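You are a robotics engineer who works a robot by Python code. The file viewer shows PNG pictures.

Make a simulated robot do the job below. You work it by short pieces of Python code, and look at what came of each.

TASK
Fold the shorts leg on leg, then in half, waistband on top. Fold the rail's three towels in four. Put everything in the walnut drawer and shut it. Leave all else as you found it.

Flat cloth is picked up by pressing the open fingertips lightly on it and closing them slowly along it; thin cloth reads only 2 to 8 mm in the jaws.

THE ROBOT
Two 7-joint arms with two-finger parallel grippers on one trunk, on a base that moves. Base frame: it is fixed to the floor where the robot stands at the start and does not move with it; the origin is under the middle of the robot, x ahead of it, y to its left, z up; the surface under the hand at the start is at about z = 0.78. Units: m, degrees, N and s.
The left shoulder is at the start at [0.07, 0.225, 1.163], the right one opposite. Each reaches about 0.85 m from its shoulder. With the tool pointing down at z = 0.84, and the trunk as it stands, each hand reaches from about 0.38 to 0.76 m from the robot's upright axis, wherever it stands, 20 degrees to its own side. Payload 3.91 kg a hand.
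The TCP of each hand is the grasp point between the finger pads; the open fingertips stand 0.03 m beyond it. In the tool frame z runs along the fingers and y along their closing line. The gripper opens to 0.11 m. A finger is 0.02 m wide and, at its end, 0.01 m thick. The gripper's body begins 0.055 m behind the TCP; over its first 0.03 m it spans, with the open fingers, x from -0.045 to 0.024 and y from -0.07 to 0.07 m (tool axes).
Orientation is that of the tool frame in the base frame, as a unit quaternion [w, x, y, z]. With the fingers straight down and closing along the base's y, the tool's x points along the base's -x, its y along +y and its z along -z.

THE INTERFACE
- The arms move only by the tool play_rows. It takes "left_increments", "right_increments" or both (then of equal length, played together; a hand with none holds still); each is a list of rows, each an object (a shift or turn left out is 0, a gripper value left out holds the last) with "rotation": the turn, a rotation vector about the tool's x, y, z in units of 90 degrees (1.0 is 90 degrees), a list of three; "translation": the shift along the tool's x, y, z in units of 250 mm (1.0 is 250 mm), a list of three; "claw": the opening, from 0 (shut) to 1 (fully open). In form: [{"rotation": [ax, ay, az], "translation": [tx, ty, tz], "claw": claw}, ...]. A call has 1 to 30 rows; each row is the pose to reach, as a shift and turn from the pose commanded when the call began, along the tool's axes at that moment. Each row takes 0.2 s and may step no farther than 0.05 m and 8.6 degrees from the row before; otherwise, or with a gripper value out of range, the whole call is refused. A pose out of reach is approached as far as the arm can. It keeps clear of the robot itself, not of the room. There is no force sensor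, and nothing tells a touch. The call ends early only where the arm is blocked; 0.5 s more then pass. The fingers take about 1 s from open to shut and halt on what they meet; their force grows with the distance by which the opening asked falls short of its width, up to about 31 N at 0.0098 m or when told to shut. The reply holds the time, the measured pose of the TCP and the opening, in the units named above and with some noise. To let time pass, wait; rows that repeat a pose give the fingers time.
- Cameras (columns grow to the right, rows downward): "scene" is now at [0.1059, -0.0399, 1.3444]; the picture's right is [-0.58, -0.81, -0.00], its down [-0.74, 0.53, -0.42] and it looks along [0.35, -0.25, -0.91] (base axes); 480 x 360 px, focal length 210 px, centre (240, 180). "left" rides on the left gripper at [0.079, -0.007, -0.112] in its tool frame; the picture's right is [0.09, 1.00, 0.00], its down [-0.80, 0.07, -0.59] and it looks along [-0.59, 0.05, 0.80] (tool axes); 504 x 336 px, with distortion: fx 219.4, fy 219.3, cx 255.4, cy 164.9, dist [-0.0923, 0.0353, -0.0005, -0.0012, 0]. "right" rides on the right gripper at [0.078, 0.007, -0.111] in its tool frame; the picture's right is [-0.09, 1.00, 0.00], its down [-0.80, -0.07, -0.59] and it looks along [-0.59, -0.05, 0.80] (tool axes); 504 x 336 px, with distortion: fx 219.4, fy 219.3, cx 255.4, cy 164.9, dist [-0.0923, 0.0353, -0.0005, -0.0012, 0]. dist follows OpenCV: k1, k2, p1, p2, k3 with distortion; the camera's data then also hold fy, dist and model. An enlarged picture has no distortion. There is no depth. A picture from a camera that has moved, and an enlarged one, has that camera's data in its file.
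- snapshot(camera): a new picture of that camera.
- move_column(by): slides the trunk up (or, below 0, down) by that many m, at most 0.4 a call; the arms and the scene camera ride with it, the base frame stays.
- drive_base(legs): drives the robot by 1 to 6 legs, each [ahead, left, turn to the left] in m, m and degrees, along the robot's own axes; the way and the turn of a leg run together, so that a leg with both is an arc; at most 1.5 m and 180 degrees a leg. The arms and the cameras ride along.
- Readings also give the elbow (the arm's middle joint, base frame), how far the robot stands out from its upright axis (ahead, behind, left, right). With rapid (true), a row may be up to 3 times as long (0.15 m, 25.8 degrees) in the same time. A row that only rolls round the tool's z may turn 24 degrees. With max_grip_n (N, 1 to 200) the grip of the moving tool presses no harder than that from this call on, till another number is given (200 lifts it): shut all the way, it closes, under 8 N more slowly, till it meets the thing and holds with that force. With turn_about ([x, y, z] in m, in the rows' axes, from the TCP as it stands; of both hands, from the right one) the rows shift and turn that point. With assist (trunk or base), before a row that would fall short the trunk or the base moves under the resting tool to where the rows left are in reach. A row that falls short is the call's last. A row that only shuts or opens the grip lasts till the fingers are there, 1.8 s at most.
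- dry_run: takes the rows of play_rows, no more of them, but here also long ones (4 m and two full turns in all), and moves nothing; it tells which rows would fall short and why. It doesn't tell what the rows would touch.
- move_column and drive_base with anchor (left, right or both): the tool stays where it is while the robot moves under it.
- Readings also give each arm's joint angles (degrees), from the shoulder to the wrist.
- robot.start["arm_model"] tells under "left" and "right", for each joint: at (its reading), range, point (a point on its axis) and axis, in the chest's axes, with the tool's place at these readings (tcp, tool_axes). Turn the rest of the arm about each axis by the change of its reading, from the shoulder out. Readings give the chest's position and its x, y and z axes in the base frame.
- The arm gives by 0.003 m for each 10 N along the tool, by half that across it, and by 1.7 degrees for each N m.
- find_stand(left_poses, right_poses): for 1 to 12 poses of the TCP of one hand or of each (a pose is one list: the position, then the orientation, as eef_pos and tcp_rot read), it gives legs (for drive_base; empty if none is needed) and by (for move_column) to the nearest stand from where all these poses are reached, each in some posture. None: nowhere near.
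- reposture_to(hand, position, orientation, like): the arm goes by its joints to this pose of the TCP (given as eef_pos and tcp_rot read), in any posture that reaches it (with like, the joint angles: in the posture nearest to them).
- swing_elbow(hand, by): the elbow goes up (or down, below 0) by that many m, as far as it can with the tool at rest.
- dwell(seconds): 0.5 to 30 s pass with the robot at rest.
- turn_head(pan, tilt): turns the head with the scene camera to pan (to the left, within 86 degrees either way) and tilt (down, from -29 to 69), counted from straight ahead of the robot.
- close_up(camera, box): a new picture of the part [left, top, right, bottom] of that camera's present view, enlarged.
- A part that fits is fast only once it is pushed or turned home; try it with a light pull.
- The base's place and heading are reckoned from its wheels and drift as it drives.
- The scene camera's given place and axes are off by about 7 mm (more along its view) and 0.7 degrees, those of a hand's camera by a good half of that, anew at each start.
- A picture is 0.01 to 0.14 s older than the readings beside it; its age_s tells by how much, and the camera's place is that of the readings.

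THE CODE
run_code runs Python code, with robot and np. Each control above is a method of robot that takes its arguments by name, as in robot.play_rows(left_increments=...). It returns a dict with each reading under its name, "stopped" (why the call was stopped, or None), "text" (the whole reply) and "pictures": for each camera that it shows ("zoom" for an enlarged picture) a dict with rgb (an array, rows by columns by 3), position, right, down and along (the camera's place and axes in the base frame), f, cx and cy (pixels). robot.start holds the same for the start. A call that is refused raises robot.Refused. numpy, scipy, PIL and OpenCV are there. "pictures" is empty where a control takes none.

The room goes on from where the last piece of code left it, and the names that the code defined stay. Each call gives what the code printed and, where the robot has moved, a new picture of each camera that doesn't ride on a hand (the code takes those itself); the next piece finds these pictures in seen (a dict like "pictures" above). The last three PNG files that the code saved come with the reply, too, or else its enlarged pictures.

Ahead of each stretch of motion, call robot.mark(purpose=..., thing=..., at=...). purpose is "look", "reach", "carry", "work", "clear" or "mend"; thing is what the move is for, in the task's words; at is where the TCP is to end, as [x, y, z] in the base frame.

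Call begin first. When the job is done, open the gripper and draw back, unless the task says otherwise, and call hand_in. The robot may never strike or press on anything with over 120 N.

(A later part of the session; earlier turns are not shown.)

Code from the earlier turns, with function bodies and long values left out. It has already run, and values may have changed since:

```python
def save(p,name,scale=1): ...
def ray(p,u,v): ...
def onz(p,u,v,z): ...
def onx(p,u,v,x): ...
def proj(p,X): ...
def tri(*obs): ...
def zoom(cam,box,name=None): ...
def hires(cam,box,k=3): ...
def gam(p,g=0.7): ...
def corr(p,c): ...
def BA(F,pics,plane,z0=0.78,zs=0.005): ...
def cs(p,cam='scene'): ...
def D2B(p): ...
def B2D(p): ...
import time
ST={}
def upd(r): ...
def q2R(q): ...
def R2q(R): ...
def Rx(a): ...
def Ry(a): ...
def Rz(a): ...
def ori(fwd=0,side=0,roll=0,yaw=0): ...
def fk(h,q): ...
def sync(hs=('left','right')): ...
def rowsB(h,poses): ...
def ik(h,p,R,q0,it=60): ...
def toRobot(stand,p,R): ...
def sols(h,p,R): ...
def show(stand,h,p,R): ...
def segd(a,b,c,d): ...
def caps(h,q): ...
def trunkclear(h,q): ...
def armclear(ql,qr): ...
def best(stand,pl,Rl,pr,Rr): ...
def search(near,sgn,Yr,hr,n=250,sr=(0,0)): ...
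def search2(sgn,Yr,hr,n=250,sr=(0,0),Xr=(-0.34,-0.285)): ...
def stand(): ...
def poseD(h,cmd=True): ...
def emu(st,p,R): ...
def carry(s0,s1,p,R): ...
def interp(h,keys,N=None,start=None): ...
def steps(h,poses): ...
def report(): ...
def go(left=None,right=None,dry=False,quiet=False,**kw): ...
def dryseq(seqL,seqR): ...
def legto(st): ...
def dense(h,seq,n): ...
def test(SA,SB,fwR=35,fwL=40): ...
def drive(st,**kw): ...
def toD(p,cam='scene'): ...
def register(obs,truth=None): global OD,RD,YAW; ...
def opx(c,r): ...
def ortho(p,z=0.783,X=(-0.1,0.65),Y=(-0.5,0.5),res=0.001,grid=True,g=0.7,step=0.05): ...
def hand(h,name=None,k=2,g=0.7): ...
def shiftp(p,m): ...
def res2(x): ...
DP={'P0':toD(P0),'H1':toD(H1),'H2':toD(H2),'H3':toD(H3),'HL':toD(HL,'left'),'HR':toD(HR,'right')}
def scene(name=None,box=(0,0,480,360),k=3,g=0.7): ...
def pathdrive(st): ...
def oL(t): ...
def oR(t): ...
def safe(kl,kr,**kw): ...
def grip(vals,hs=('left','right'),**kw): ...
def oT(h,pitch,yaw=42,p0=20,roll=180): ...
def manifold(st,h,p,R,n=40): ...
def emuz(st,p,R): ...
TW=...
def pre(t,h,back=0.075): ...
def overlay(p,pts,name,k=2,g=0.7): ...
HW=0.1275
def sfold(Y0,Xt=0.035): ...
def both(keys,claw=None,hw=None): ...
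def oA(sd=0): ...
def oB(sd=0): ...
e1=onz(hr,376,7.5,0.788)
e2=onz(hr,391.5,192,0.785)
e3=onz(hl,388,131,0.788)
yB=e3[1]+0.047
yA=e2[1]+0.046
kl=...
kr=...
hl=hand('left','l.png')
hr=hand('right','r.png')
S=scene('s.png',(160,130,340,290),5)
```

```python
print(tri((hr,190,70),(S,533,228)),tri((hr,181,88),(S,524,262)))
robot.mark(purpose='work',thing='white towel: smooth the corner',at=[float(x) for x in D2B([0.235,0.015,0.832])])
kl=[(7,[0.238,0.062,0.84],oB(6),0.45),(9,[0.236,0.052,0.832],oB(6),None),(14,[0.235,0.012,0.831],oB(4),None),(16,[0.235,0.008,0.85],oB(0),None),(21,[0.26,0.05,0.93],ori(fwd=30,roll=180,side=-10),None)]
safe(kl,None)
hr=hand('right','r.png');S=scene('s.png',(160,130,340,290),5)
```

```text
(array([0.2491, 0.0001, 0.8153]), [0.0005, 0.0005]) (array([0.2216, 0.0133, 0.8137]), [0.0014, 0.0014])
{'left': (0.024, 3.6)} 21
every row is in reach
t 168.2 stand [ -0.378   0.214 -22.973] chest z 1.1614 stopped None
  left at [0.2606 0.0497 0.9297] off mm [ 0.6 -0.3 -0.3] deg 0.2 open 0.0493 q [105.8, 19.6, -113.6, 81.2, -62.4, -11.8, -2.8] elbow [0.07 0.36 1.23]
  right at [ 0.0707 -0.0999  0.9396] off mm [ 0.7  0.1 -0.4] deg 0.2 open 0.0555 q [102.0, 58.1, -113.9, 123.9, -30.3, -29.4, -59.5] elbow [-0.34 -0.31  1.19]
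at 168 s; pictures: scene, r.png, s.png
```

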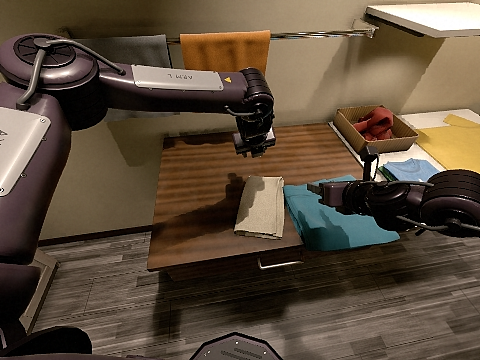

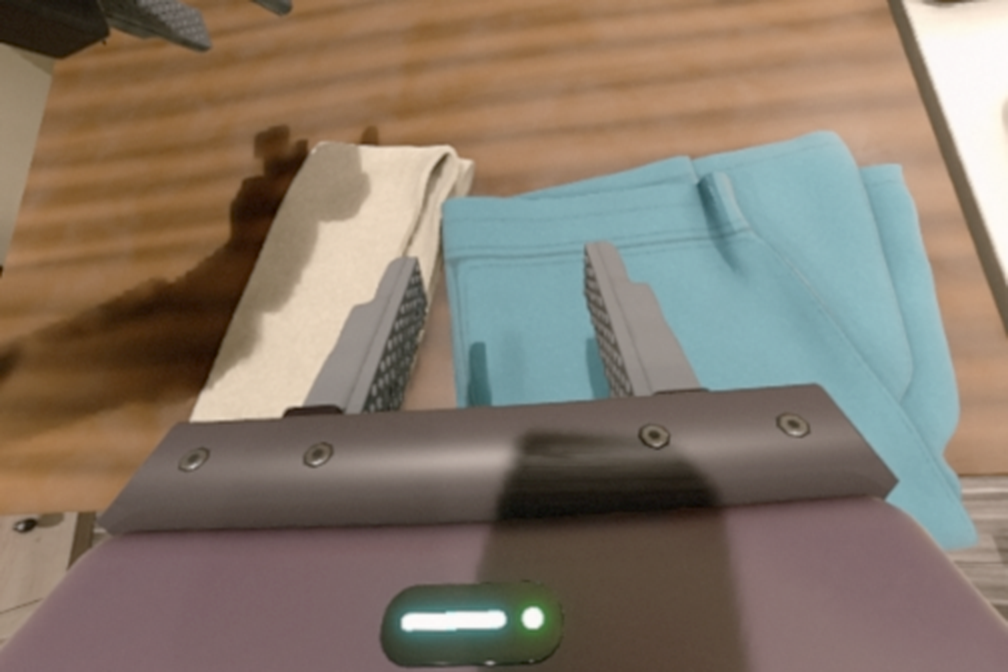

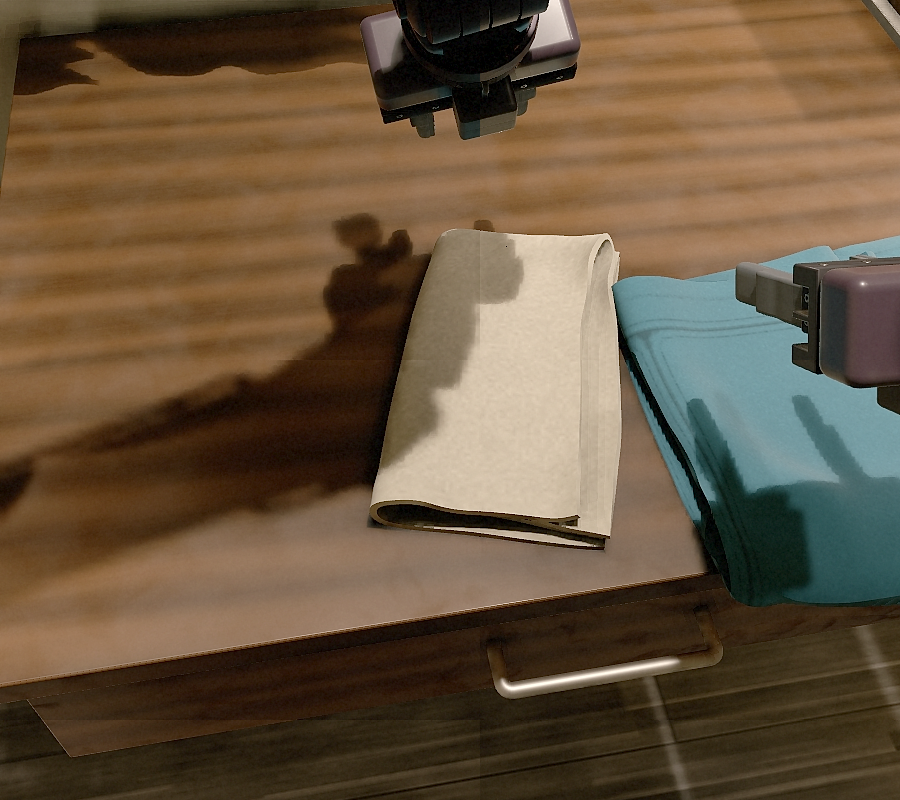

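```python
save(ortho(scene(),0.795,X=(-0.05,0.35),Y=(-0.1,0.4),res=0.0005),'o1.png')
SO=(-0.305,0.103,0)
robot.mark(purpose='reach',thing='orange towel (front hem corners)',at=[float(x) for x in D2B(pre('orange','left',0))])
kl=[(14,*emu(SO,pre('orange','left'),oT('left',0)),0.45)];kr=[(14,*emu(SO,pre('orange','right'),oT('right',0)),0.45)]
if safe(kl,kr):
    pathdrive(SO)
    drive(SO)
    H10=hires('scene',[0,0,480,360],3);save(gam(H10),'s.png');save(ortho(toD(H10),z=0.78),'o.png')
```

```text
{'left': (0.012, 5.2), 'right': (0.019, 2.0)} 14
every row is in reach
t 172.6 stand [ -0.378   0.214 -22.973] chest z 1.1615 stopped None
  left at [0.3557 0.0909 0.9979] off mm [ 0.3 -0.8  0.2] deg 0.3 open 0.0493 q [101.1, 48.5, -122.0, 81.6, 4.1, 12.0, -83.2] elbow [0.05 0.51 1.19]
  right at [ 0.2199 -0.228   0.9942] off mm [ 1.  -0.1 -0.5] deg 0.3 open 0.0498 q [95.9, 50.5, -114.1, 81.9, 0.2, 11.7, -87.5] elbow [-0.3  -0.3   1.17]
[ -0.378   0.214 -22.973] [0.3554 0.0918 0.9977] [ 0.2189 -0.2279  0.9947]
[ -0.367   0.189 -18.379] [0.3738 0.1266 0.9977] [ 0.2634 -0.203   0.9947]
[ -0.354   0.166 -13.784] [0.3894 0.1628 0.9977] [ 0.3057 -0.1746  0.9947]
[-0.34   0.144 -9.189] [0.402  0.2001 0.9977] [ 0.3456 -0.1429  0.9947]
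[-0.323  0.123 -4.595] [0.4116 0.2383 0.9977] [ 0.3829 -0.1082  0.9947]
[-0.305  0.103  0.   ] [0.4181 0.2771 0.9977] [ 0.4172 -0.0705  0.9947]
t 174.8 stand [-0.298  0.101  0.327] chest z 1.1615 stopped None
  left at [0.4208 0.275  0.9979] off mm [0. 0. 0.] deg 0.0 open 0.0493 q [101.1, 48.5, -122.0, 81.7, 4.1, 11.9, -83.2] elbow [-0.02  0.54  1.19]
  right at [ 0.4214 -0.0711  0.9948] off mm [0. 0. 0.] deg 0.0 open 0.0498 q [96.0, 50.5, -114.1, 82.0, 0.1, 11.7, -87.5] elbow [-0.02 -0.34  1.17]
at 175 s; pictures: scene, o1.png, s.png, o.png
```

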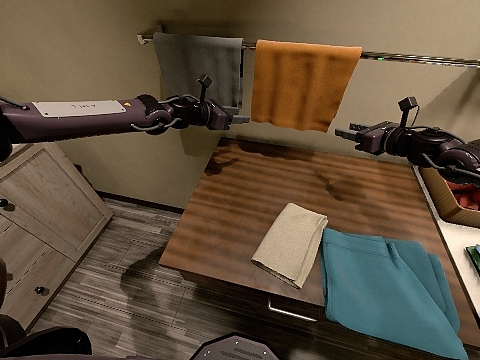

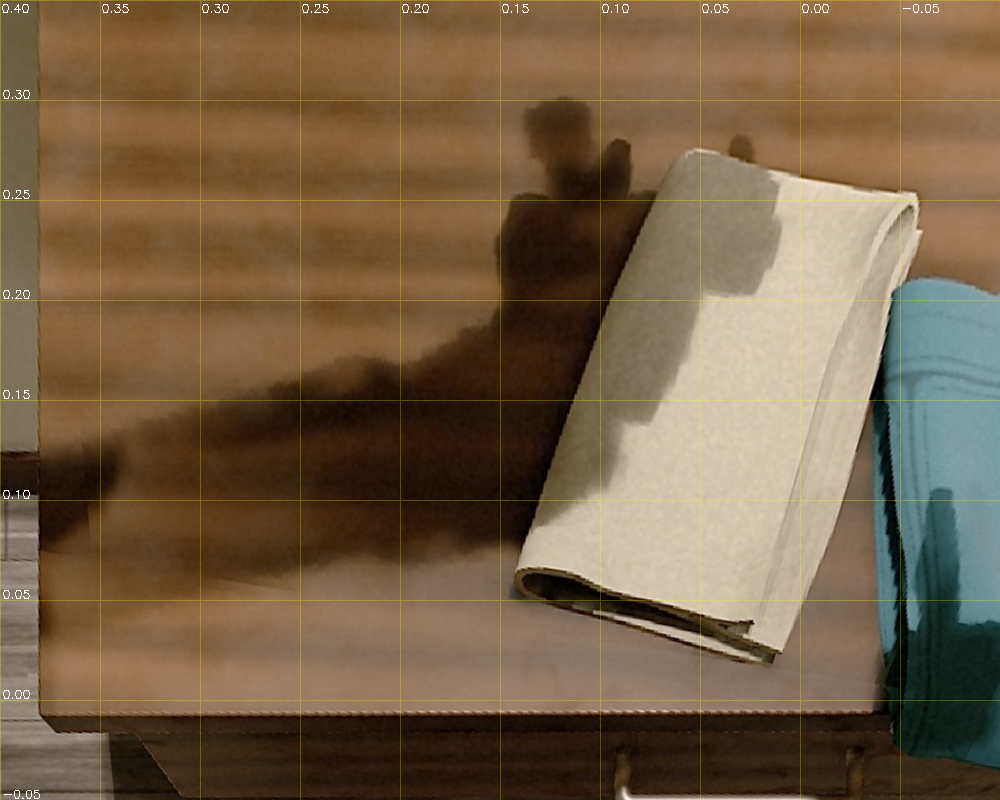

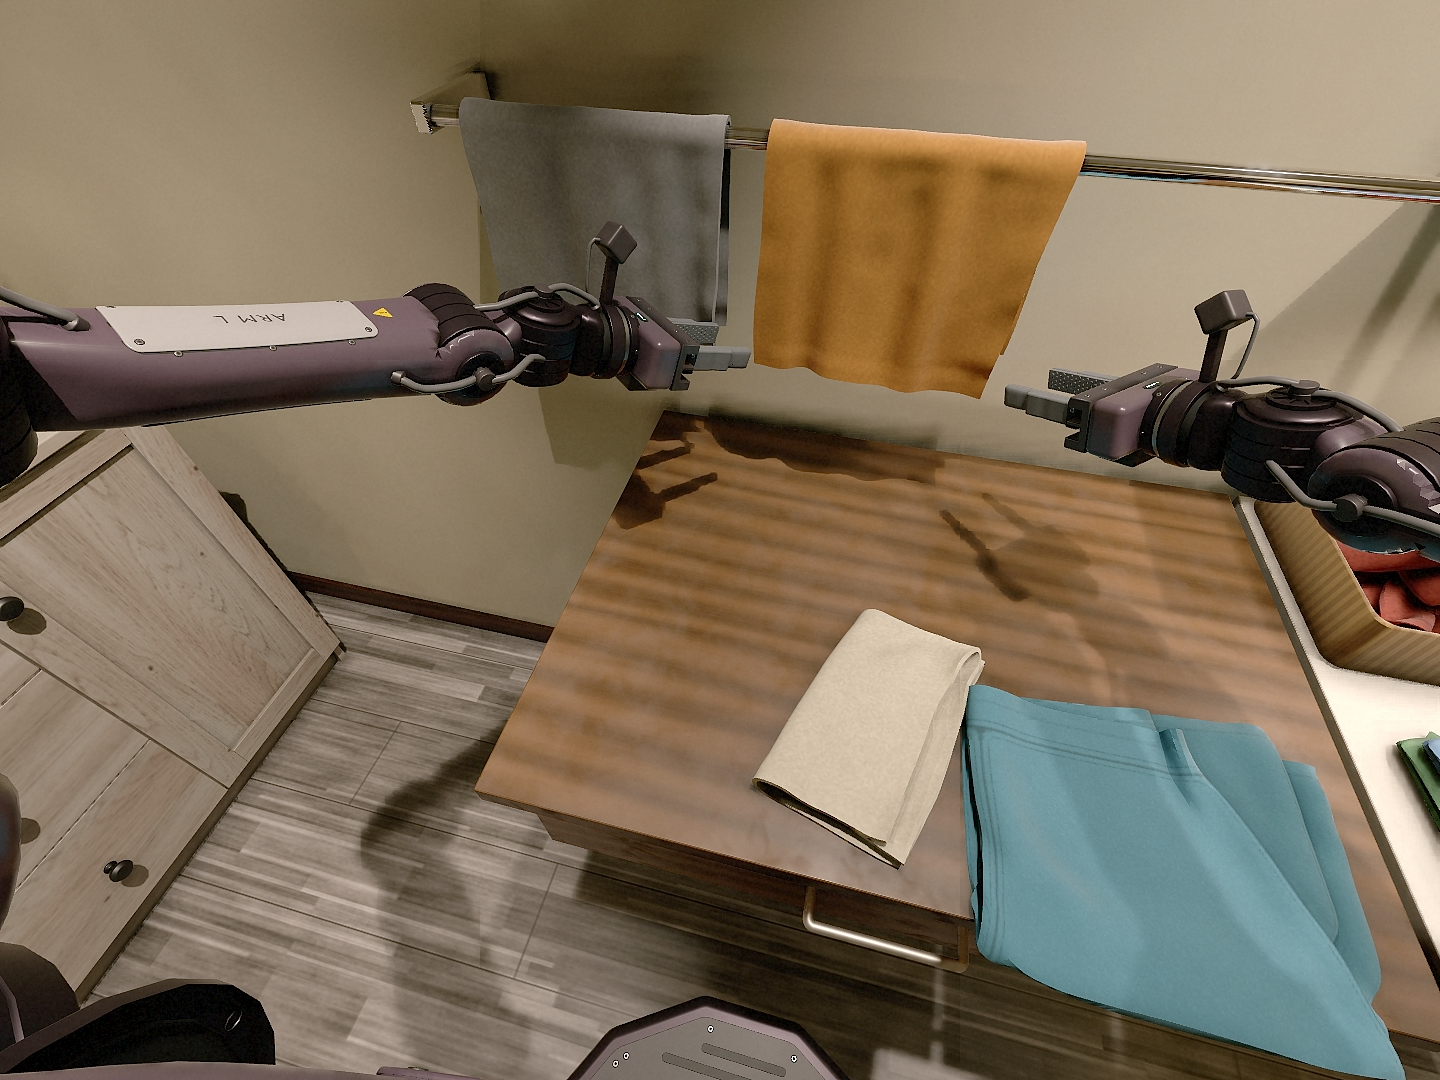

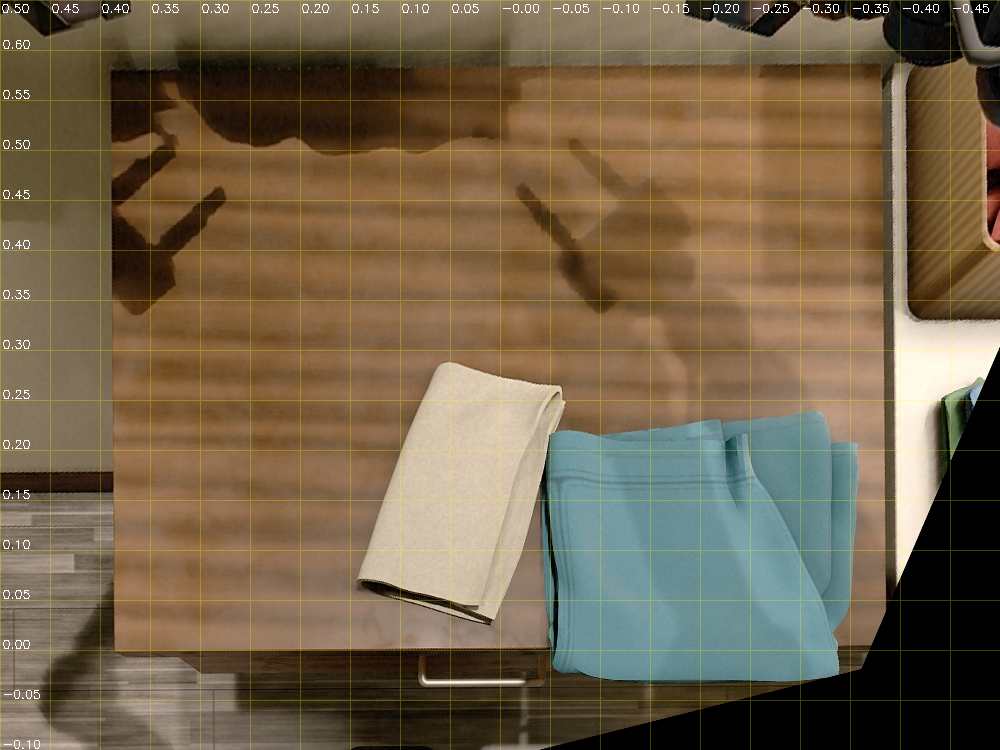

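```python
register(dict(bl=opx(111,71),br=opx(880,64),fl=opx(116,651)))
S=DP['H10']=toD(H10)
hl=hand('left');hr=hand('right')
overlay(hl,list(TW['orange'])+list(TW['grey']),'l.png');overlay(hr,list(TW['orange']),'r.png')
```

```text
turn 0.64 shift [ 0.0048 -0.0019] res [-1.5367  1.4537  0.0378 -1.4987  1.4989  0.045 ]
at 175 s; pictures: l.png, r.png
```

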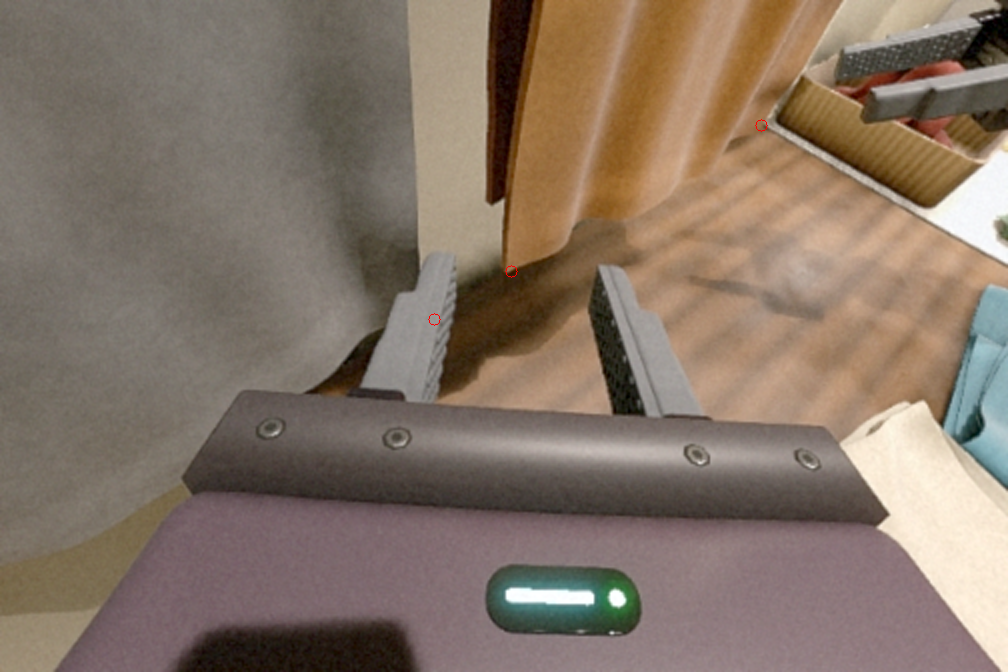

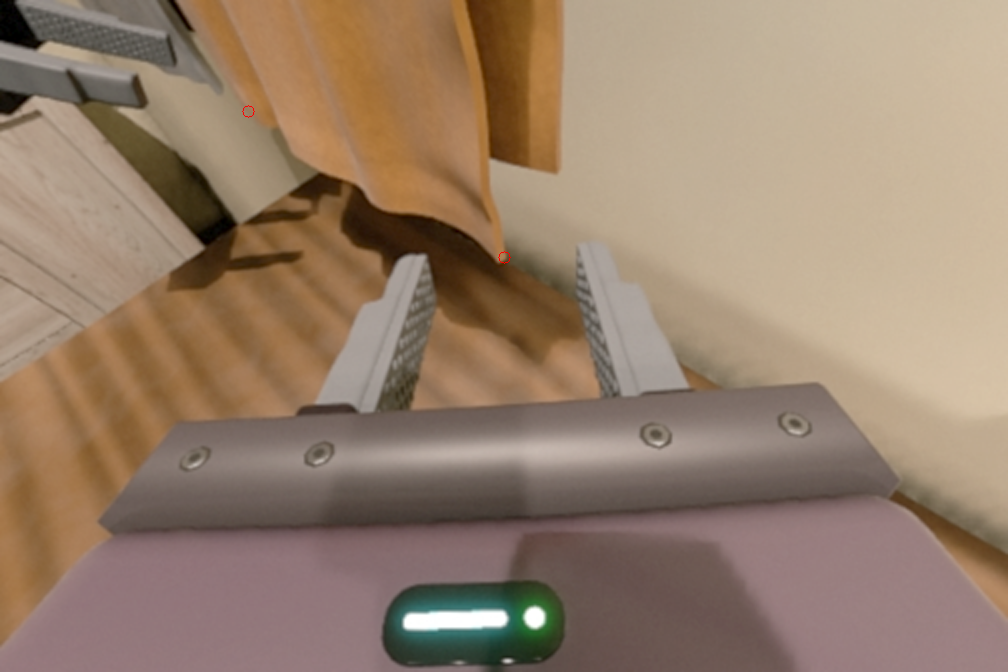

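```python
cl=tri((hl,253.5,136),(S,754,363),(DP['H4'],550,447));cr=tri((hr,251,131.5),(S,980,398),(DP['H4'],743,403));print(cl,cr)
gl=cl[0]+[0,0,0.019]+0.003*oT('left',0)[:,2];gr=cr[0]+[0,0,0.022]+0.003*oT('right',0)[:,2]
safe([(7,gl,oT('left',0),0.42)],[(7,gr,oT('right',0),0.42)])
hl=hand('left','l0.png');hr=hand('right','r0.png')
```

```text
(array([0.4718, 0.2313, 0.9495]), [0.0005, 0.0008, 0.0013]) (array([ 0.4685, -0.022 ,  0.9454]), [0.0016, 0.002, 0.0019])
{'left': (0.014, 0.1), 'right': (0.015, 0.1)} 7
every row is in reach
t 177.2 stand [-0.302  0.107 -0.31 ] chest z 1.1615 stopped None
  left at [0.4742 0.2295 0.9673] off mm [ 0.4  0.1 -0.2] deg 0.2 open 0.047 q [92.7, 34.4, -118.5, 64.0, 6.1, 13.4, -80.7] elbow [0.03 0.48 1.16]
  right at [ 0.4714 -0.0201  0.9661] off mm [ 0.8  0.1 -0.2] deg 0.2 open 0.0467 q [89.4, 34.9, -111.5, 64.1, 1.8, 13.5, -85.6] elbow [ 0.02 -0.28  1.15]
at 178 s; pictures: scene, l0.png, r0.png
```

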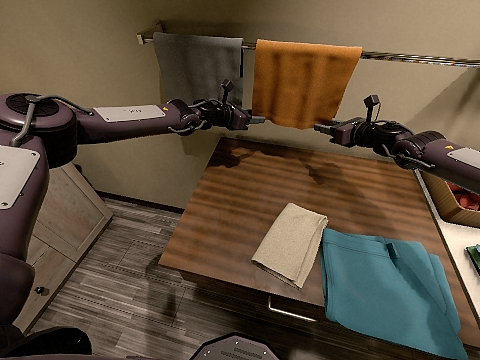

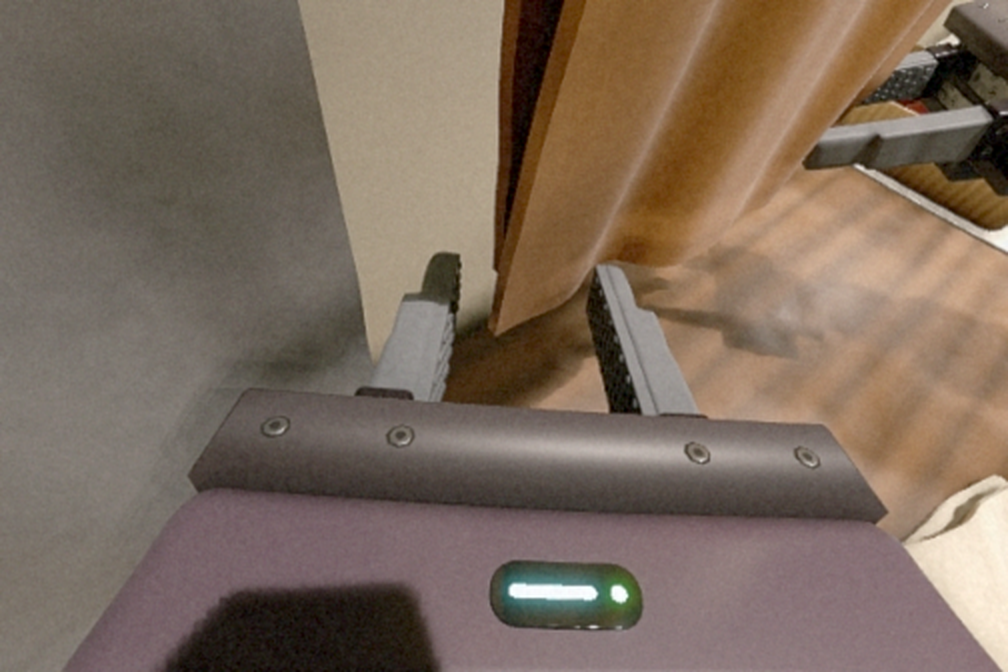

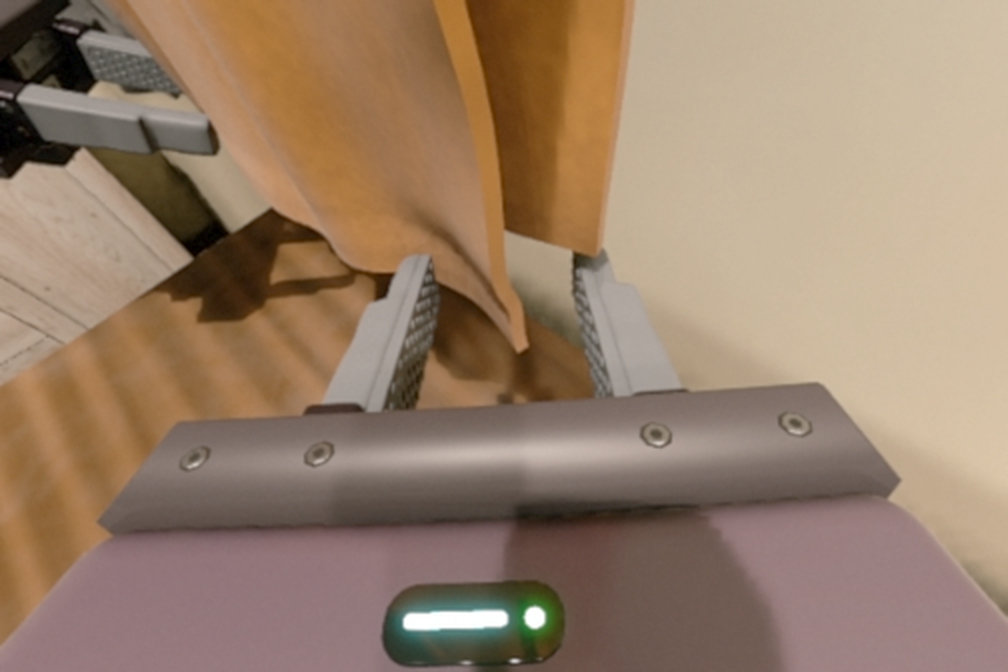

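```python
def pulloff(name,gl,gr,dy=0.0):
    grip([0.0])
    if not all(0.0015<ST[h+'_opening']<0.0042 for h in('left','right')): print('unexpected opening');return False
    yc=(gl[1]+gr[1])/2+dy
    robot.mark(purpose='carry',thing=name+' towel (off the rail)',at=[float(x) for x in D2B([0.22,yc+HW,1.53])])
    kl,kr=both([(8,0.33,yc-dy*0.7,1.035,15),(15,0.225,yc,1.2,30),(28,0.22,yc,1.53,30)])
    kl=[(3,gl+[-0.035,0,0.004],oT('left',3),None)]+kl;kr=[(3,gr+[-0.035,0,0.004],oT('right',3),None)]+kr
    return safe(kl,kr)
pulloff('orange',gl,gr,0.02)
hl=hand('left','l.png');hr=hand('right','r.png')
```

```text
t 179.3 stand [-0.302  0.107 -0.31 ] chest z 1.1615 stopped None
  left at [0.4743 0.229  0.9678] off mm [ 0.5 -0.4  0.3] deg 0.3 open 0.003 q [92.8, 34.3, -118.4, 63.9, 5.9, 13.6, -80.5] elbow [0.03 0.48 1.16]
  right at [ 0.4709 -0.0195  0.966 ] off mm [ 0.3  0.6 -0.3] deg 0.1 open 0.0027 q [89.4, 34.9, -111.5, 64.2, 1.6, 13.5, -85.5] elbow [ 0.02 -0.28  1.15]
{'left': (0.031, 2.4), 'right': (0.031, 2.4)} 28
every row is in reach
t 185.5 stand [-0.302  0.107 -0.31 ] chest z 1.1619 stopped None
  left at [0.2199 0.252  1.5301] off mm [-0.1 -0.2  0.1] deg 0.2 open 0.003 q [161.4, 11.1, -141.4, 34.7, -56.9, 91.3, -58.8] elbow [-0.12  0.37  1.44]
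  right at [ 0.2203 -0.0022  1.5302] off mm [0.3 0.7 0.2] deg 0.3 open 0.0027 q [159.8, 7.5, -136.3, 32.8, -58.6, 88.5, -57.0] elbow [-0.12 -0.15  1.44]
at 186 s; pictures: scene, l.png, r.png
```

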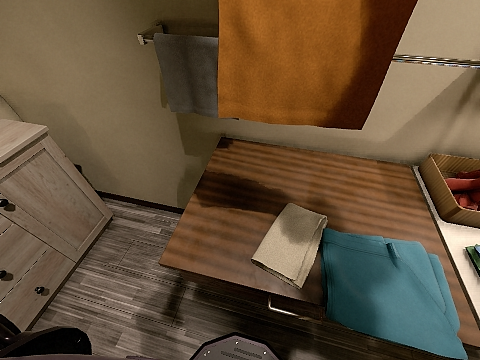

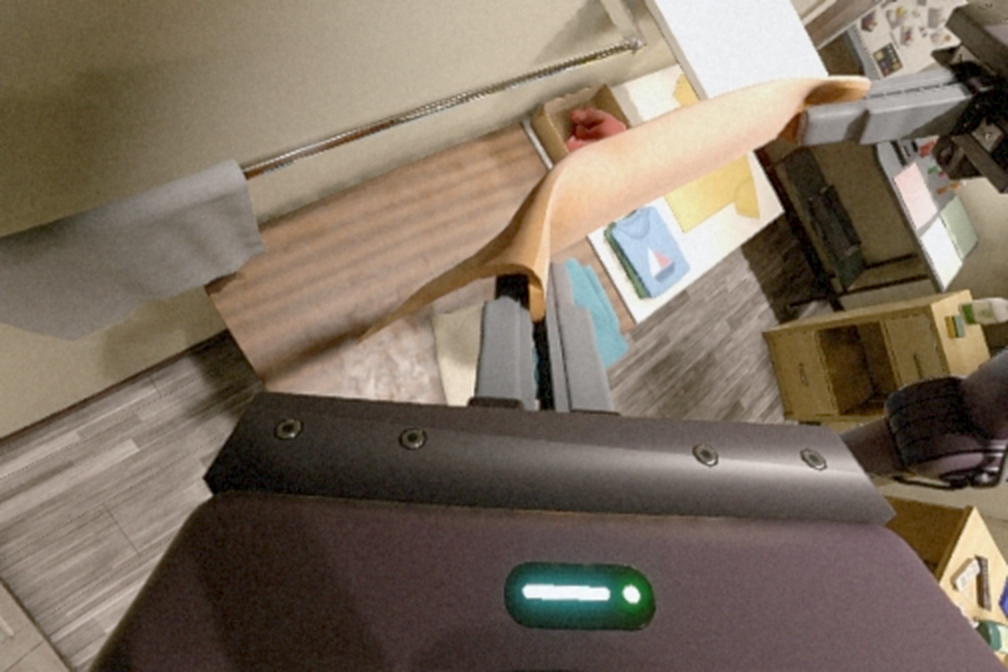

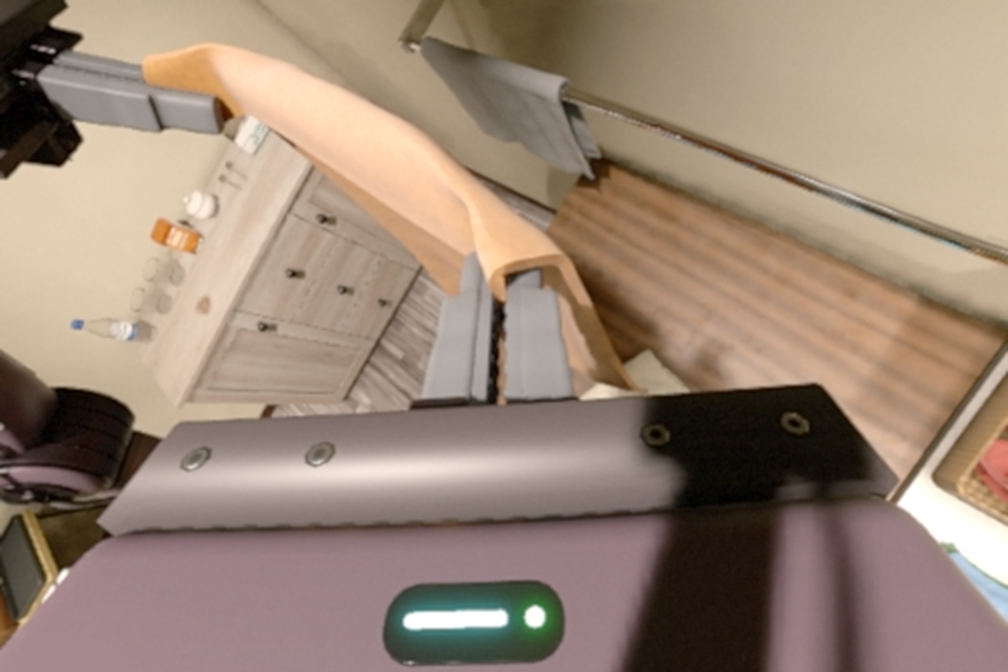

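```python
G0=np.array([0.058,0.142,0]);GY=-18
def gp(x,y,z): return G0+Rz(GY)@np.array([x,y,z])
def gR(R): return Rz(GY)@R
def toG(p): return Rz(-GY)@(np.array(p)-G0)
def bothG(keys,claw=None):
    return ([(t,gp(x,y+HW,z),gR(oT('left',a_)),claw) for t,x,y,z,a_ in keys],[(t,gp(x,y-HW,z),gR(oT('right',a_)),claw) for t,x,y,z,a_ in keys])
q=gp(-0.42,0.08,0);SF=(q[0],q[1],GY-23);print(SF)
robot.mark(purpose='carry',thing='orange towel (to the table)',at=[float(x) for x in D2B(gp(-0.04,HW,1.245))])
drive(SF)
H11=hires('scene',[0,0,480,360],3);save(ortho(toD(H11),z=0.78),'o.png')
```

```text
(np.float64(-0.31672237729396874), np.float64(0.3478716589410902), -41)
t 188.9 stand [ -0.312   0.359 -42.31 ] chest z 1.1619 stopped None
  left at [0.1731 0.1206 1.5307] off mm [0. 0. 0.] deg 0.0 open 0.003 q [161.5, 11.1, -141.5, 34.6, -56.9, 91.5, -58.6] elbow [-0.    0.44  1.44]
  right at [ 0.0034 -0.0693  1.5302] off mm [0. 0. 0.] deg 0.0 open 0.0027 q [159.8, 7.7, -136.1, 33.0, -58.8, 88.4, -57.1] elbow [-0.35  0.05  1.44]
at 190 s; pictures: scene, o.png
```

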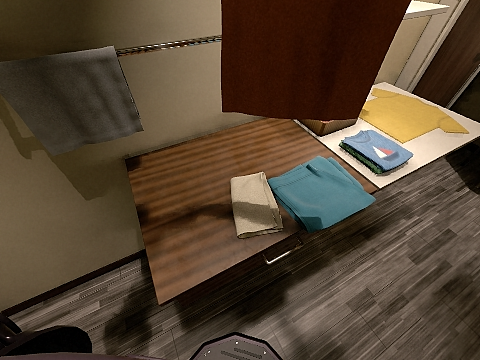

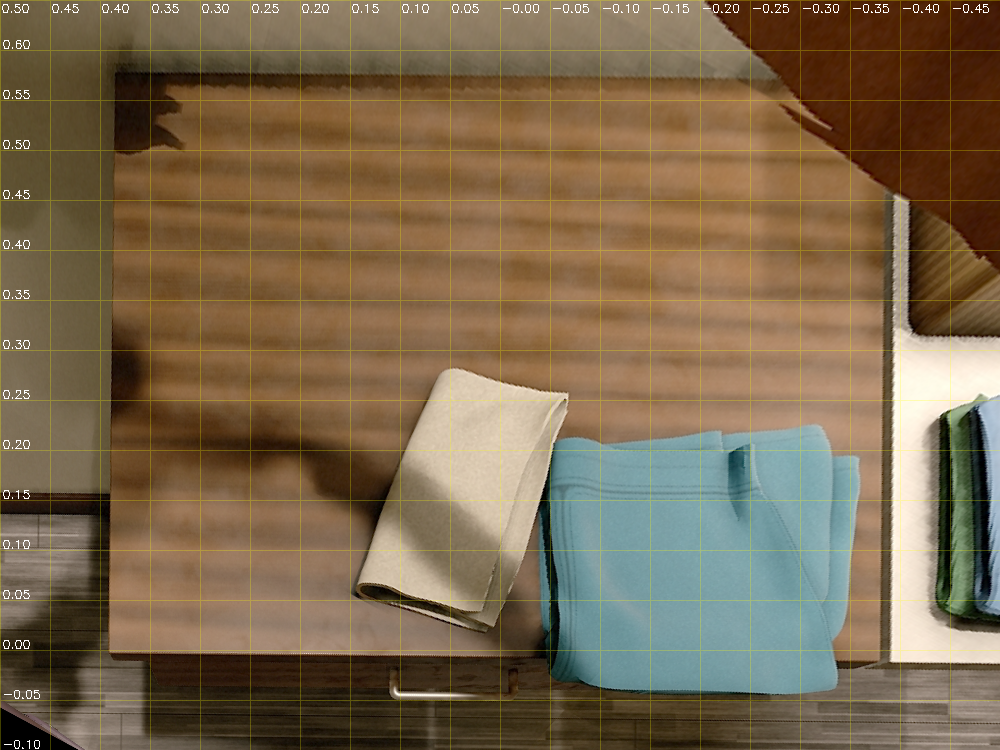

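```python
register(dict(bl=opx(116,73),fl=opx(109,653),fr=opx(880,661)))
S=DP['H11']=toD(H11)
for uv in[(237,234),(283,229),(232,178),(265,172)]: print(toG(onz(S,uv[0]*3,uv[1]*3,0.795)))
safe(*bothG([(16,-0.005,0.0,1.246,45)]))
time.sleep(1.2)
p=toD(robot.snapshot(camera='scene')['pictures']['scene']);hl=hand('left','l.png');hr=hand('right','r.png');save(gam(p),'s.png',2)
```

```text
turn -0.72 shift [-0.0063  0.0054] res [-1.4686  0.154   1.5768  0.3926 -0.1082 -0.5466]
[0.0123 0.0009 0.795 ]
[ 0.0055 -0.1357  0.795 ]
[ 0.2332 -0.0162  0.795 ]
[ 0.2427 -0.1411  0.795 ]
{'left': (0.027, 1.7), 'right': (0.024, 1.7)} 16
every row is in reach
t 196.5 stand [ -0.31    0.35  -41.591] chest z 1.1621 stopped None
  left at [0.0928 0.2639 1.2455] off mm [ 0.1 -0.9 -0.5] deg 0.4 open 0.003 q [159.2, 76.6, -96.2, 128.4, -81.2, 40.4, -19.7] elbow [0.1  0.66 1.25]
  right at [0.0139 0.0217 1.2456] off mm [ 0.  -0.6 -0.4] deg 0.4 open 0.0027 q [131.5, 40.5, -94.2, 94.9, -60.4, 52.6, -53.5] elbow [-0.39 -0.12  1.32]
at 197 s; pictures: scene, l.png, r.png, s.png
```

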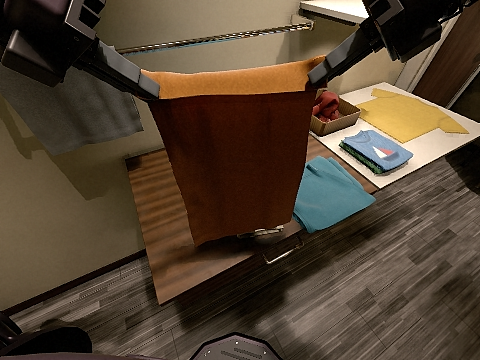

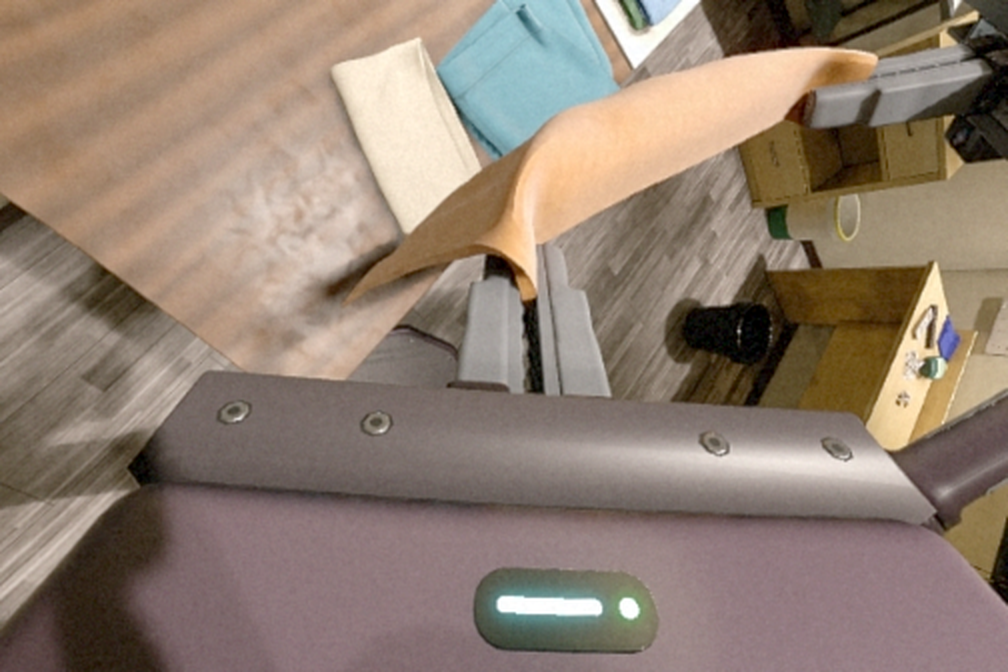

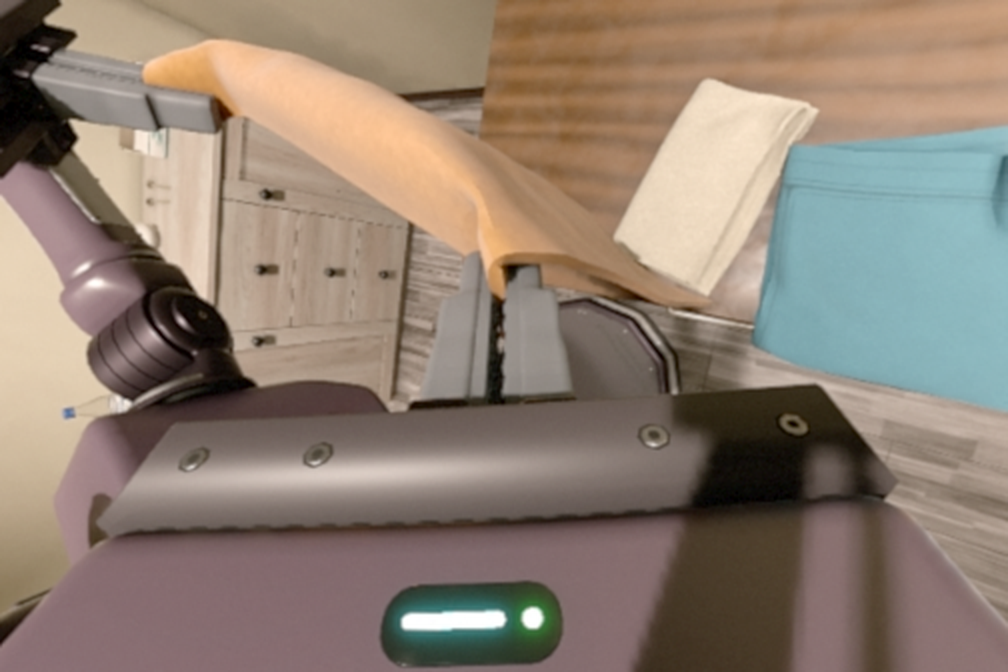

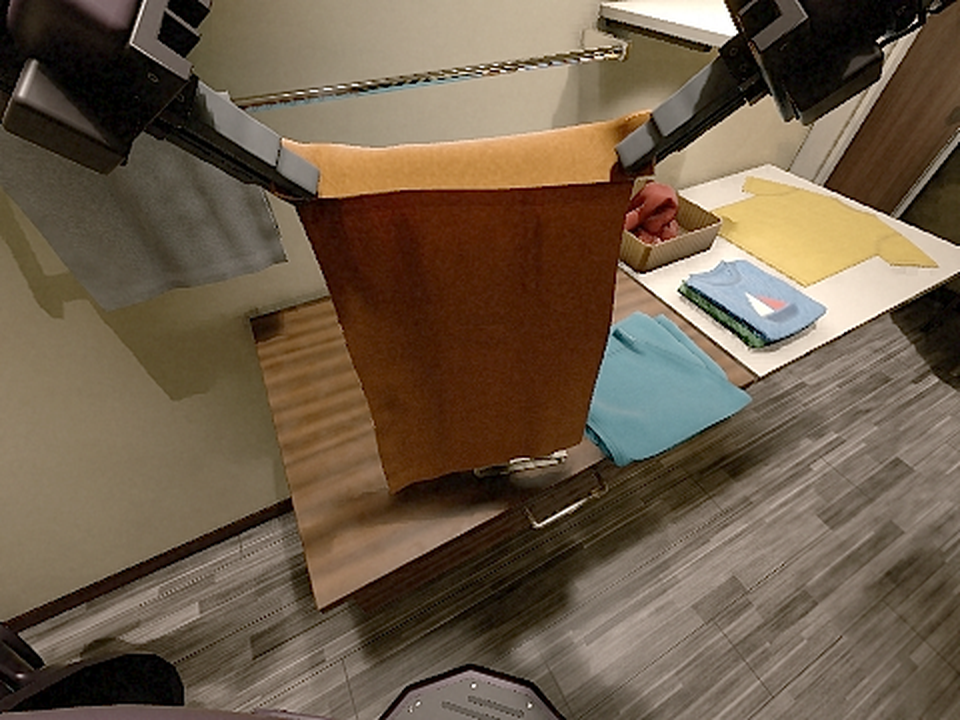

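```python
report()
import inspect
H=hires('scene',[0,0,480,360],3)
save(H['rgb'],'s0.png')
```

```text
t 196.5 stand [ -0.31    0.35  -41.591] chest z 1.1621 stopped None
  left at [0.0928 0.2639 1.2455] off mm [ 0.1 -0.9 -0.5] deg 0.4 open 0.003 q [159.2, 76.6, -96.2, 128.4, -81.2, 40.4, -19.7] elbow [0.1  0.66 1.25]
  right at [0.0139 0.0217 1.2456] off mm [ 0.  -0.6 -0.4] deg 0.4 open 0.0027 q [131.5, 40.5, -94.2, 94.9, -60.4, 52.6, -53.5] elbow [-0.39 -0.12  1.32]
at 197 s; pictures: s0.png
```

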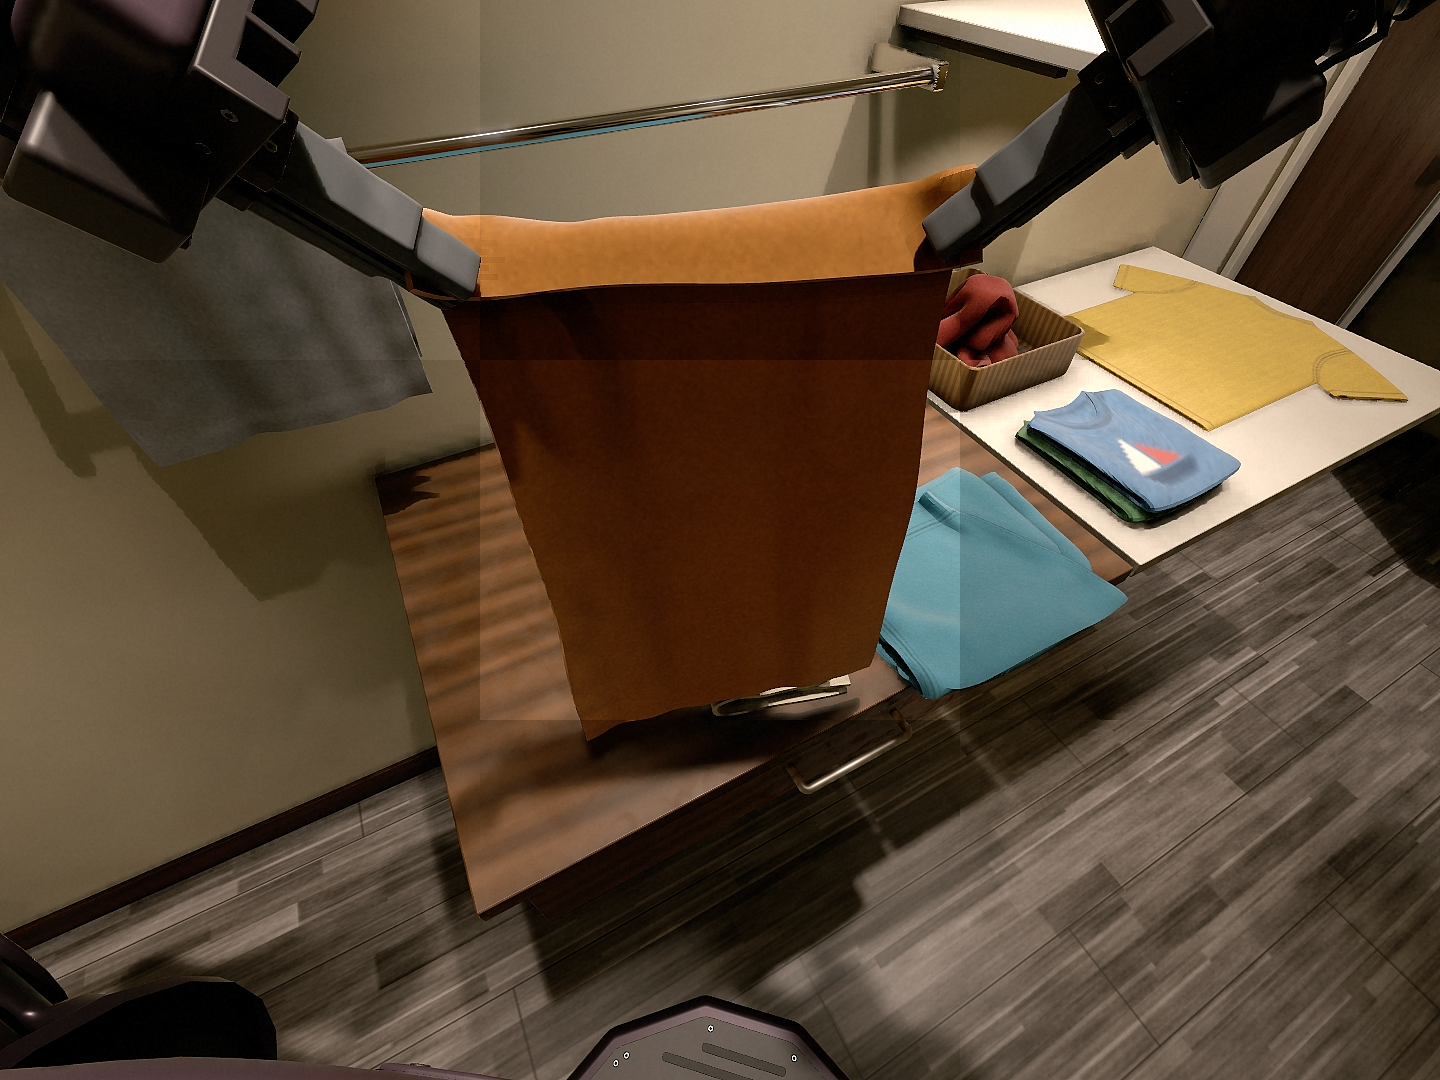

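```python
S=toD(H)
for nm,(c,r) in dict(tl=(587,741),tr=(869,666),wl=(716,711),wr=(848,686)).items():
    for z in (0.818,0.80,0.785):
        print(nm,z,np.round(toG(onz(S,(c,r),z)),3))
p=hires('scene',[170,200,320,270],6)
save(gam(p,0.6),'s1.png')
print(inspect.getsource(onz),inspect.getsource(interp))
```

```text
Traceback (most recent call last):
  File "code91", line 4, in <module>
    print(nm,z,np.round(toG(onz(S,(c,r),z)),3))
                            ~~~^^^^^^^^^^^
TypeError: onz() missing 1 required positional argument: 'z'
at 197 s; pictures: none, as the robot has not moved
```

```python
for nm,(c,r) in dict(tl=(587,741),tr=(869,666),wl=(716,711),wr=(848,686)).items():
    for z in (0.818,0.80,0.785):
        print(nm,z,np.round(toG(onz(S,c,r,z)),3))
p=hires('scene',[170,200,320,270],6)
save(gam(p,0.6),'s1.png')
```

```text
tl 0.818 [-0.018  0.118  0.818]
tl 0.8 [-0.01  0.12  0.8 ]
tl 0.785 [-0.003  0.122  0.785]
tr 0.818 [ 0.013 -0.154  0.818]
tr 0.8 [ 0.022 -0.161  0.8  ]
tr 0.785 [ 0.03  -0.166  0.785]
wl 0.818 [-0.009 -0.     0.818]
wl 0.8 [-0.    -0.002  0.8  ]
wl 0.785 [ 0.007 -0.003  0.785]
wr 0.818 [-0.005 -0.127  0.818]
wr 0.8 [ 0.004 -0.133  0.8  ]
wr 0.785 [ 0.012 -0.138  0.785]
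at 197 s; pictures: s1.png
```

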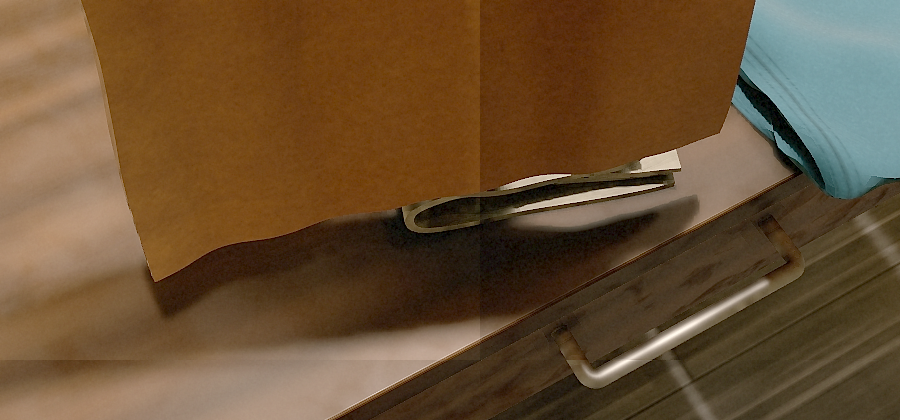

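```python
YC=0.010
robot.mark(purpose='work',thing='orange towel (lay the lower half on the pile)',at=[float(x) for x in D2B(gp(0.23,YC+HW,0.99))])
kl,kr=bothG([(3,0.004,YC,1.226,45),(7,0.064,YC,1.175,46),(22,0.231,YC,0.990,52)])
if safe(kl,kr):
    S=scene('s0.png',box=[120,60,440,300],k=3)
    save(ortho(S,z=0.79,X=(-0.1,0.5),Y=(-0.3,0.45)),'s1.png')
```

```text
{'left': (0.023, 0.4), 'right': (0.023, 0.4)} 22
every row is in reach
t 201.9 stand [ -0.31    0.35  -41.591] chest z 1.1616 stopped None
  left at [0.3204 0.2015 0.9891] off mm [ 0.3  0.1 -0.9] deg 0.3 open 0.003 q [119.3, 71.1, -120.2, 96.2, -48.0, 25.2, -53.2] elbow [0.15 0.61 1.21]
  right at [ 0.2442 -0.043   0.989 ] off mm [ 2.8 -1.9 -1. ] deg 0.1 open 0.0027 q [97.7, -9.6, -128.3, 20.5, -33.0, 72.1, -61.4] elbow [-0.15 -0.01  1.19]
at 202 s; pictures: scene, s0.png, s1.png
```

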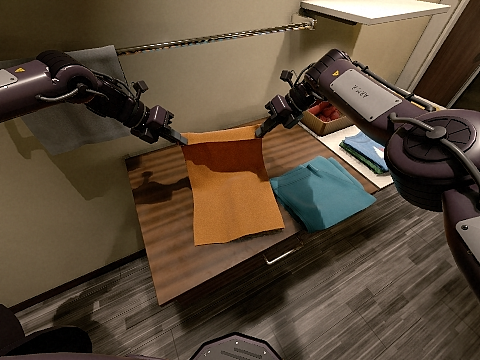

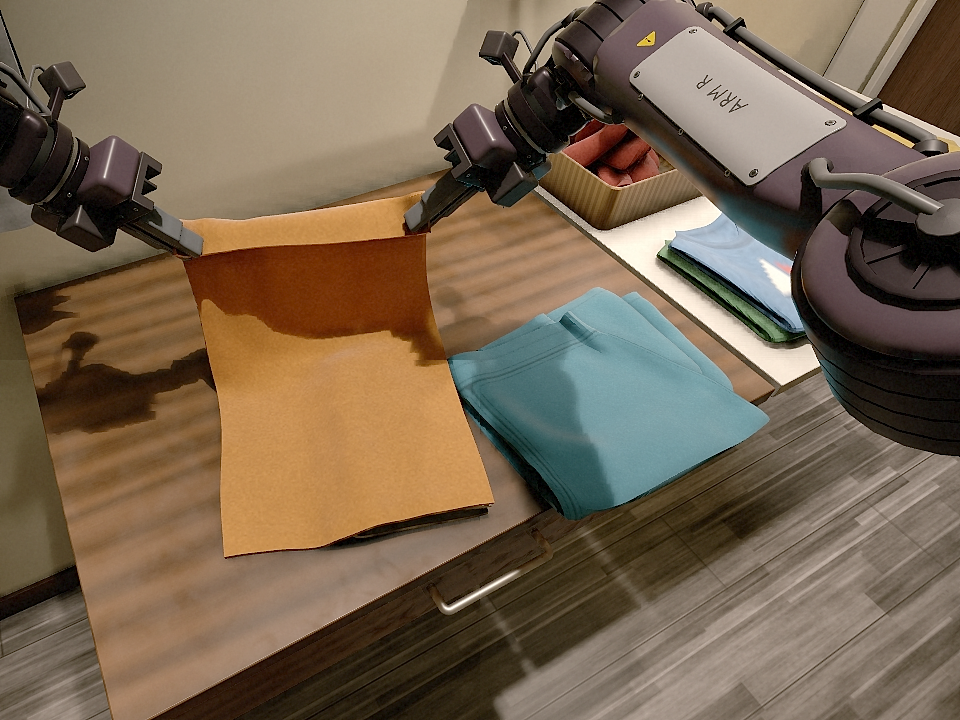

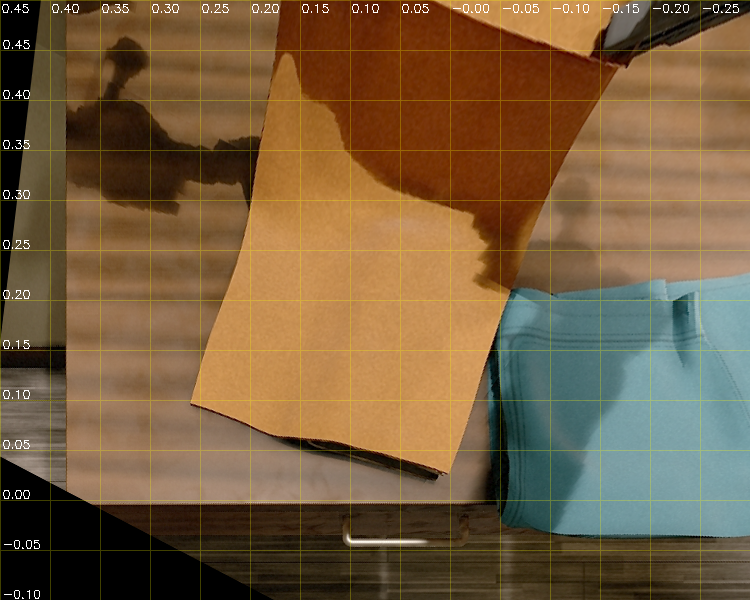

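```python
tl=toG(onz(S,224,557,0.783));tr_=toG(onz(S,494,503,0.797));print(np.round(tl,3),np.round(tr_,3))
for h in('left','right'): print(h,proj(S,poseD(h)[0]))
```

```text
[0.004 0.125 0.783] [ 0.009 -0.14   0.797]
left [[169.6517 235.6294]]
right [[433.9791 209.506 ]]
at 202 s; pictures: none, as the robot has not moved
```

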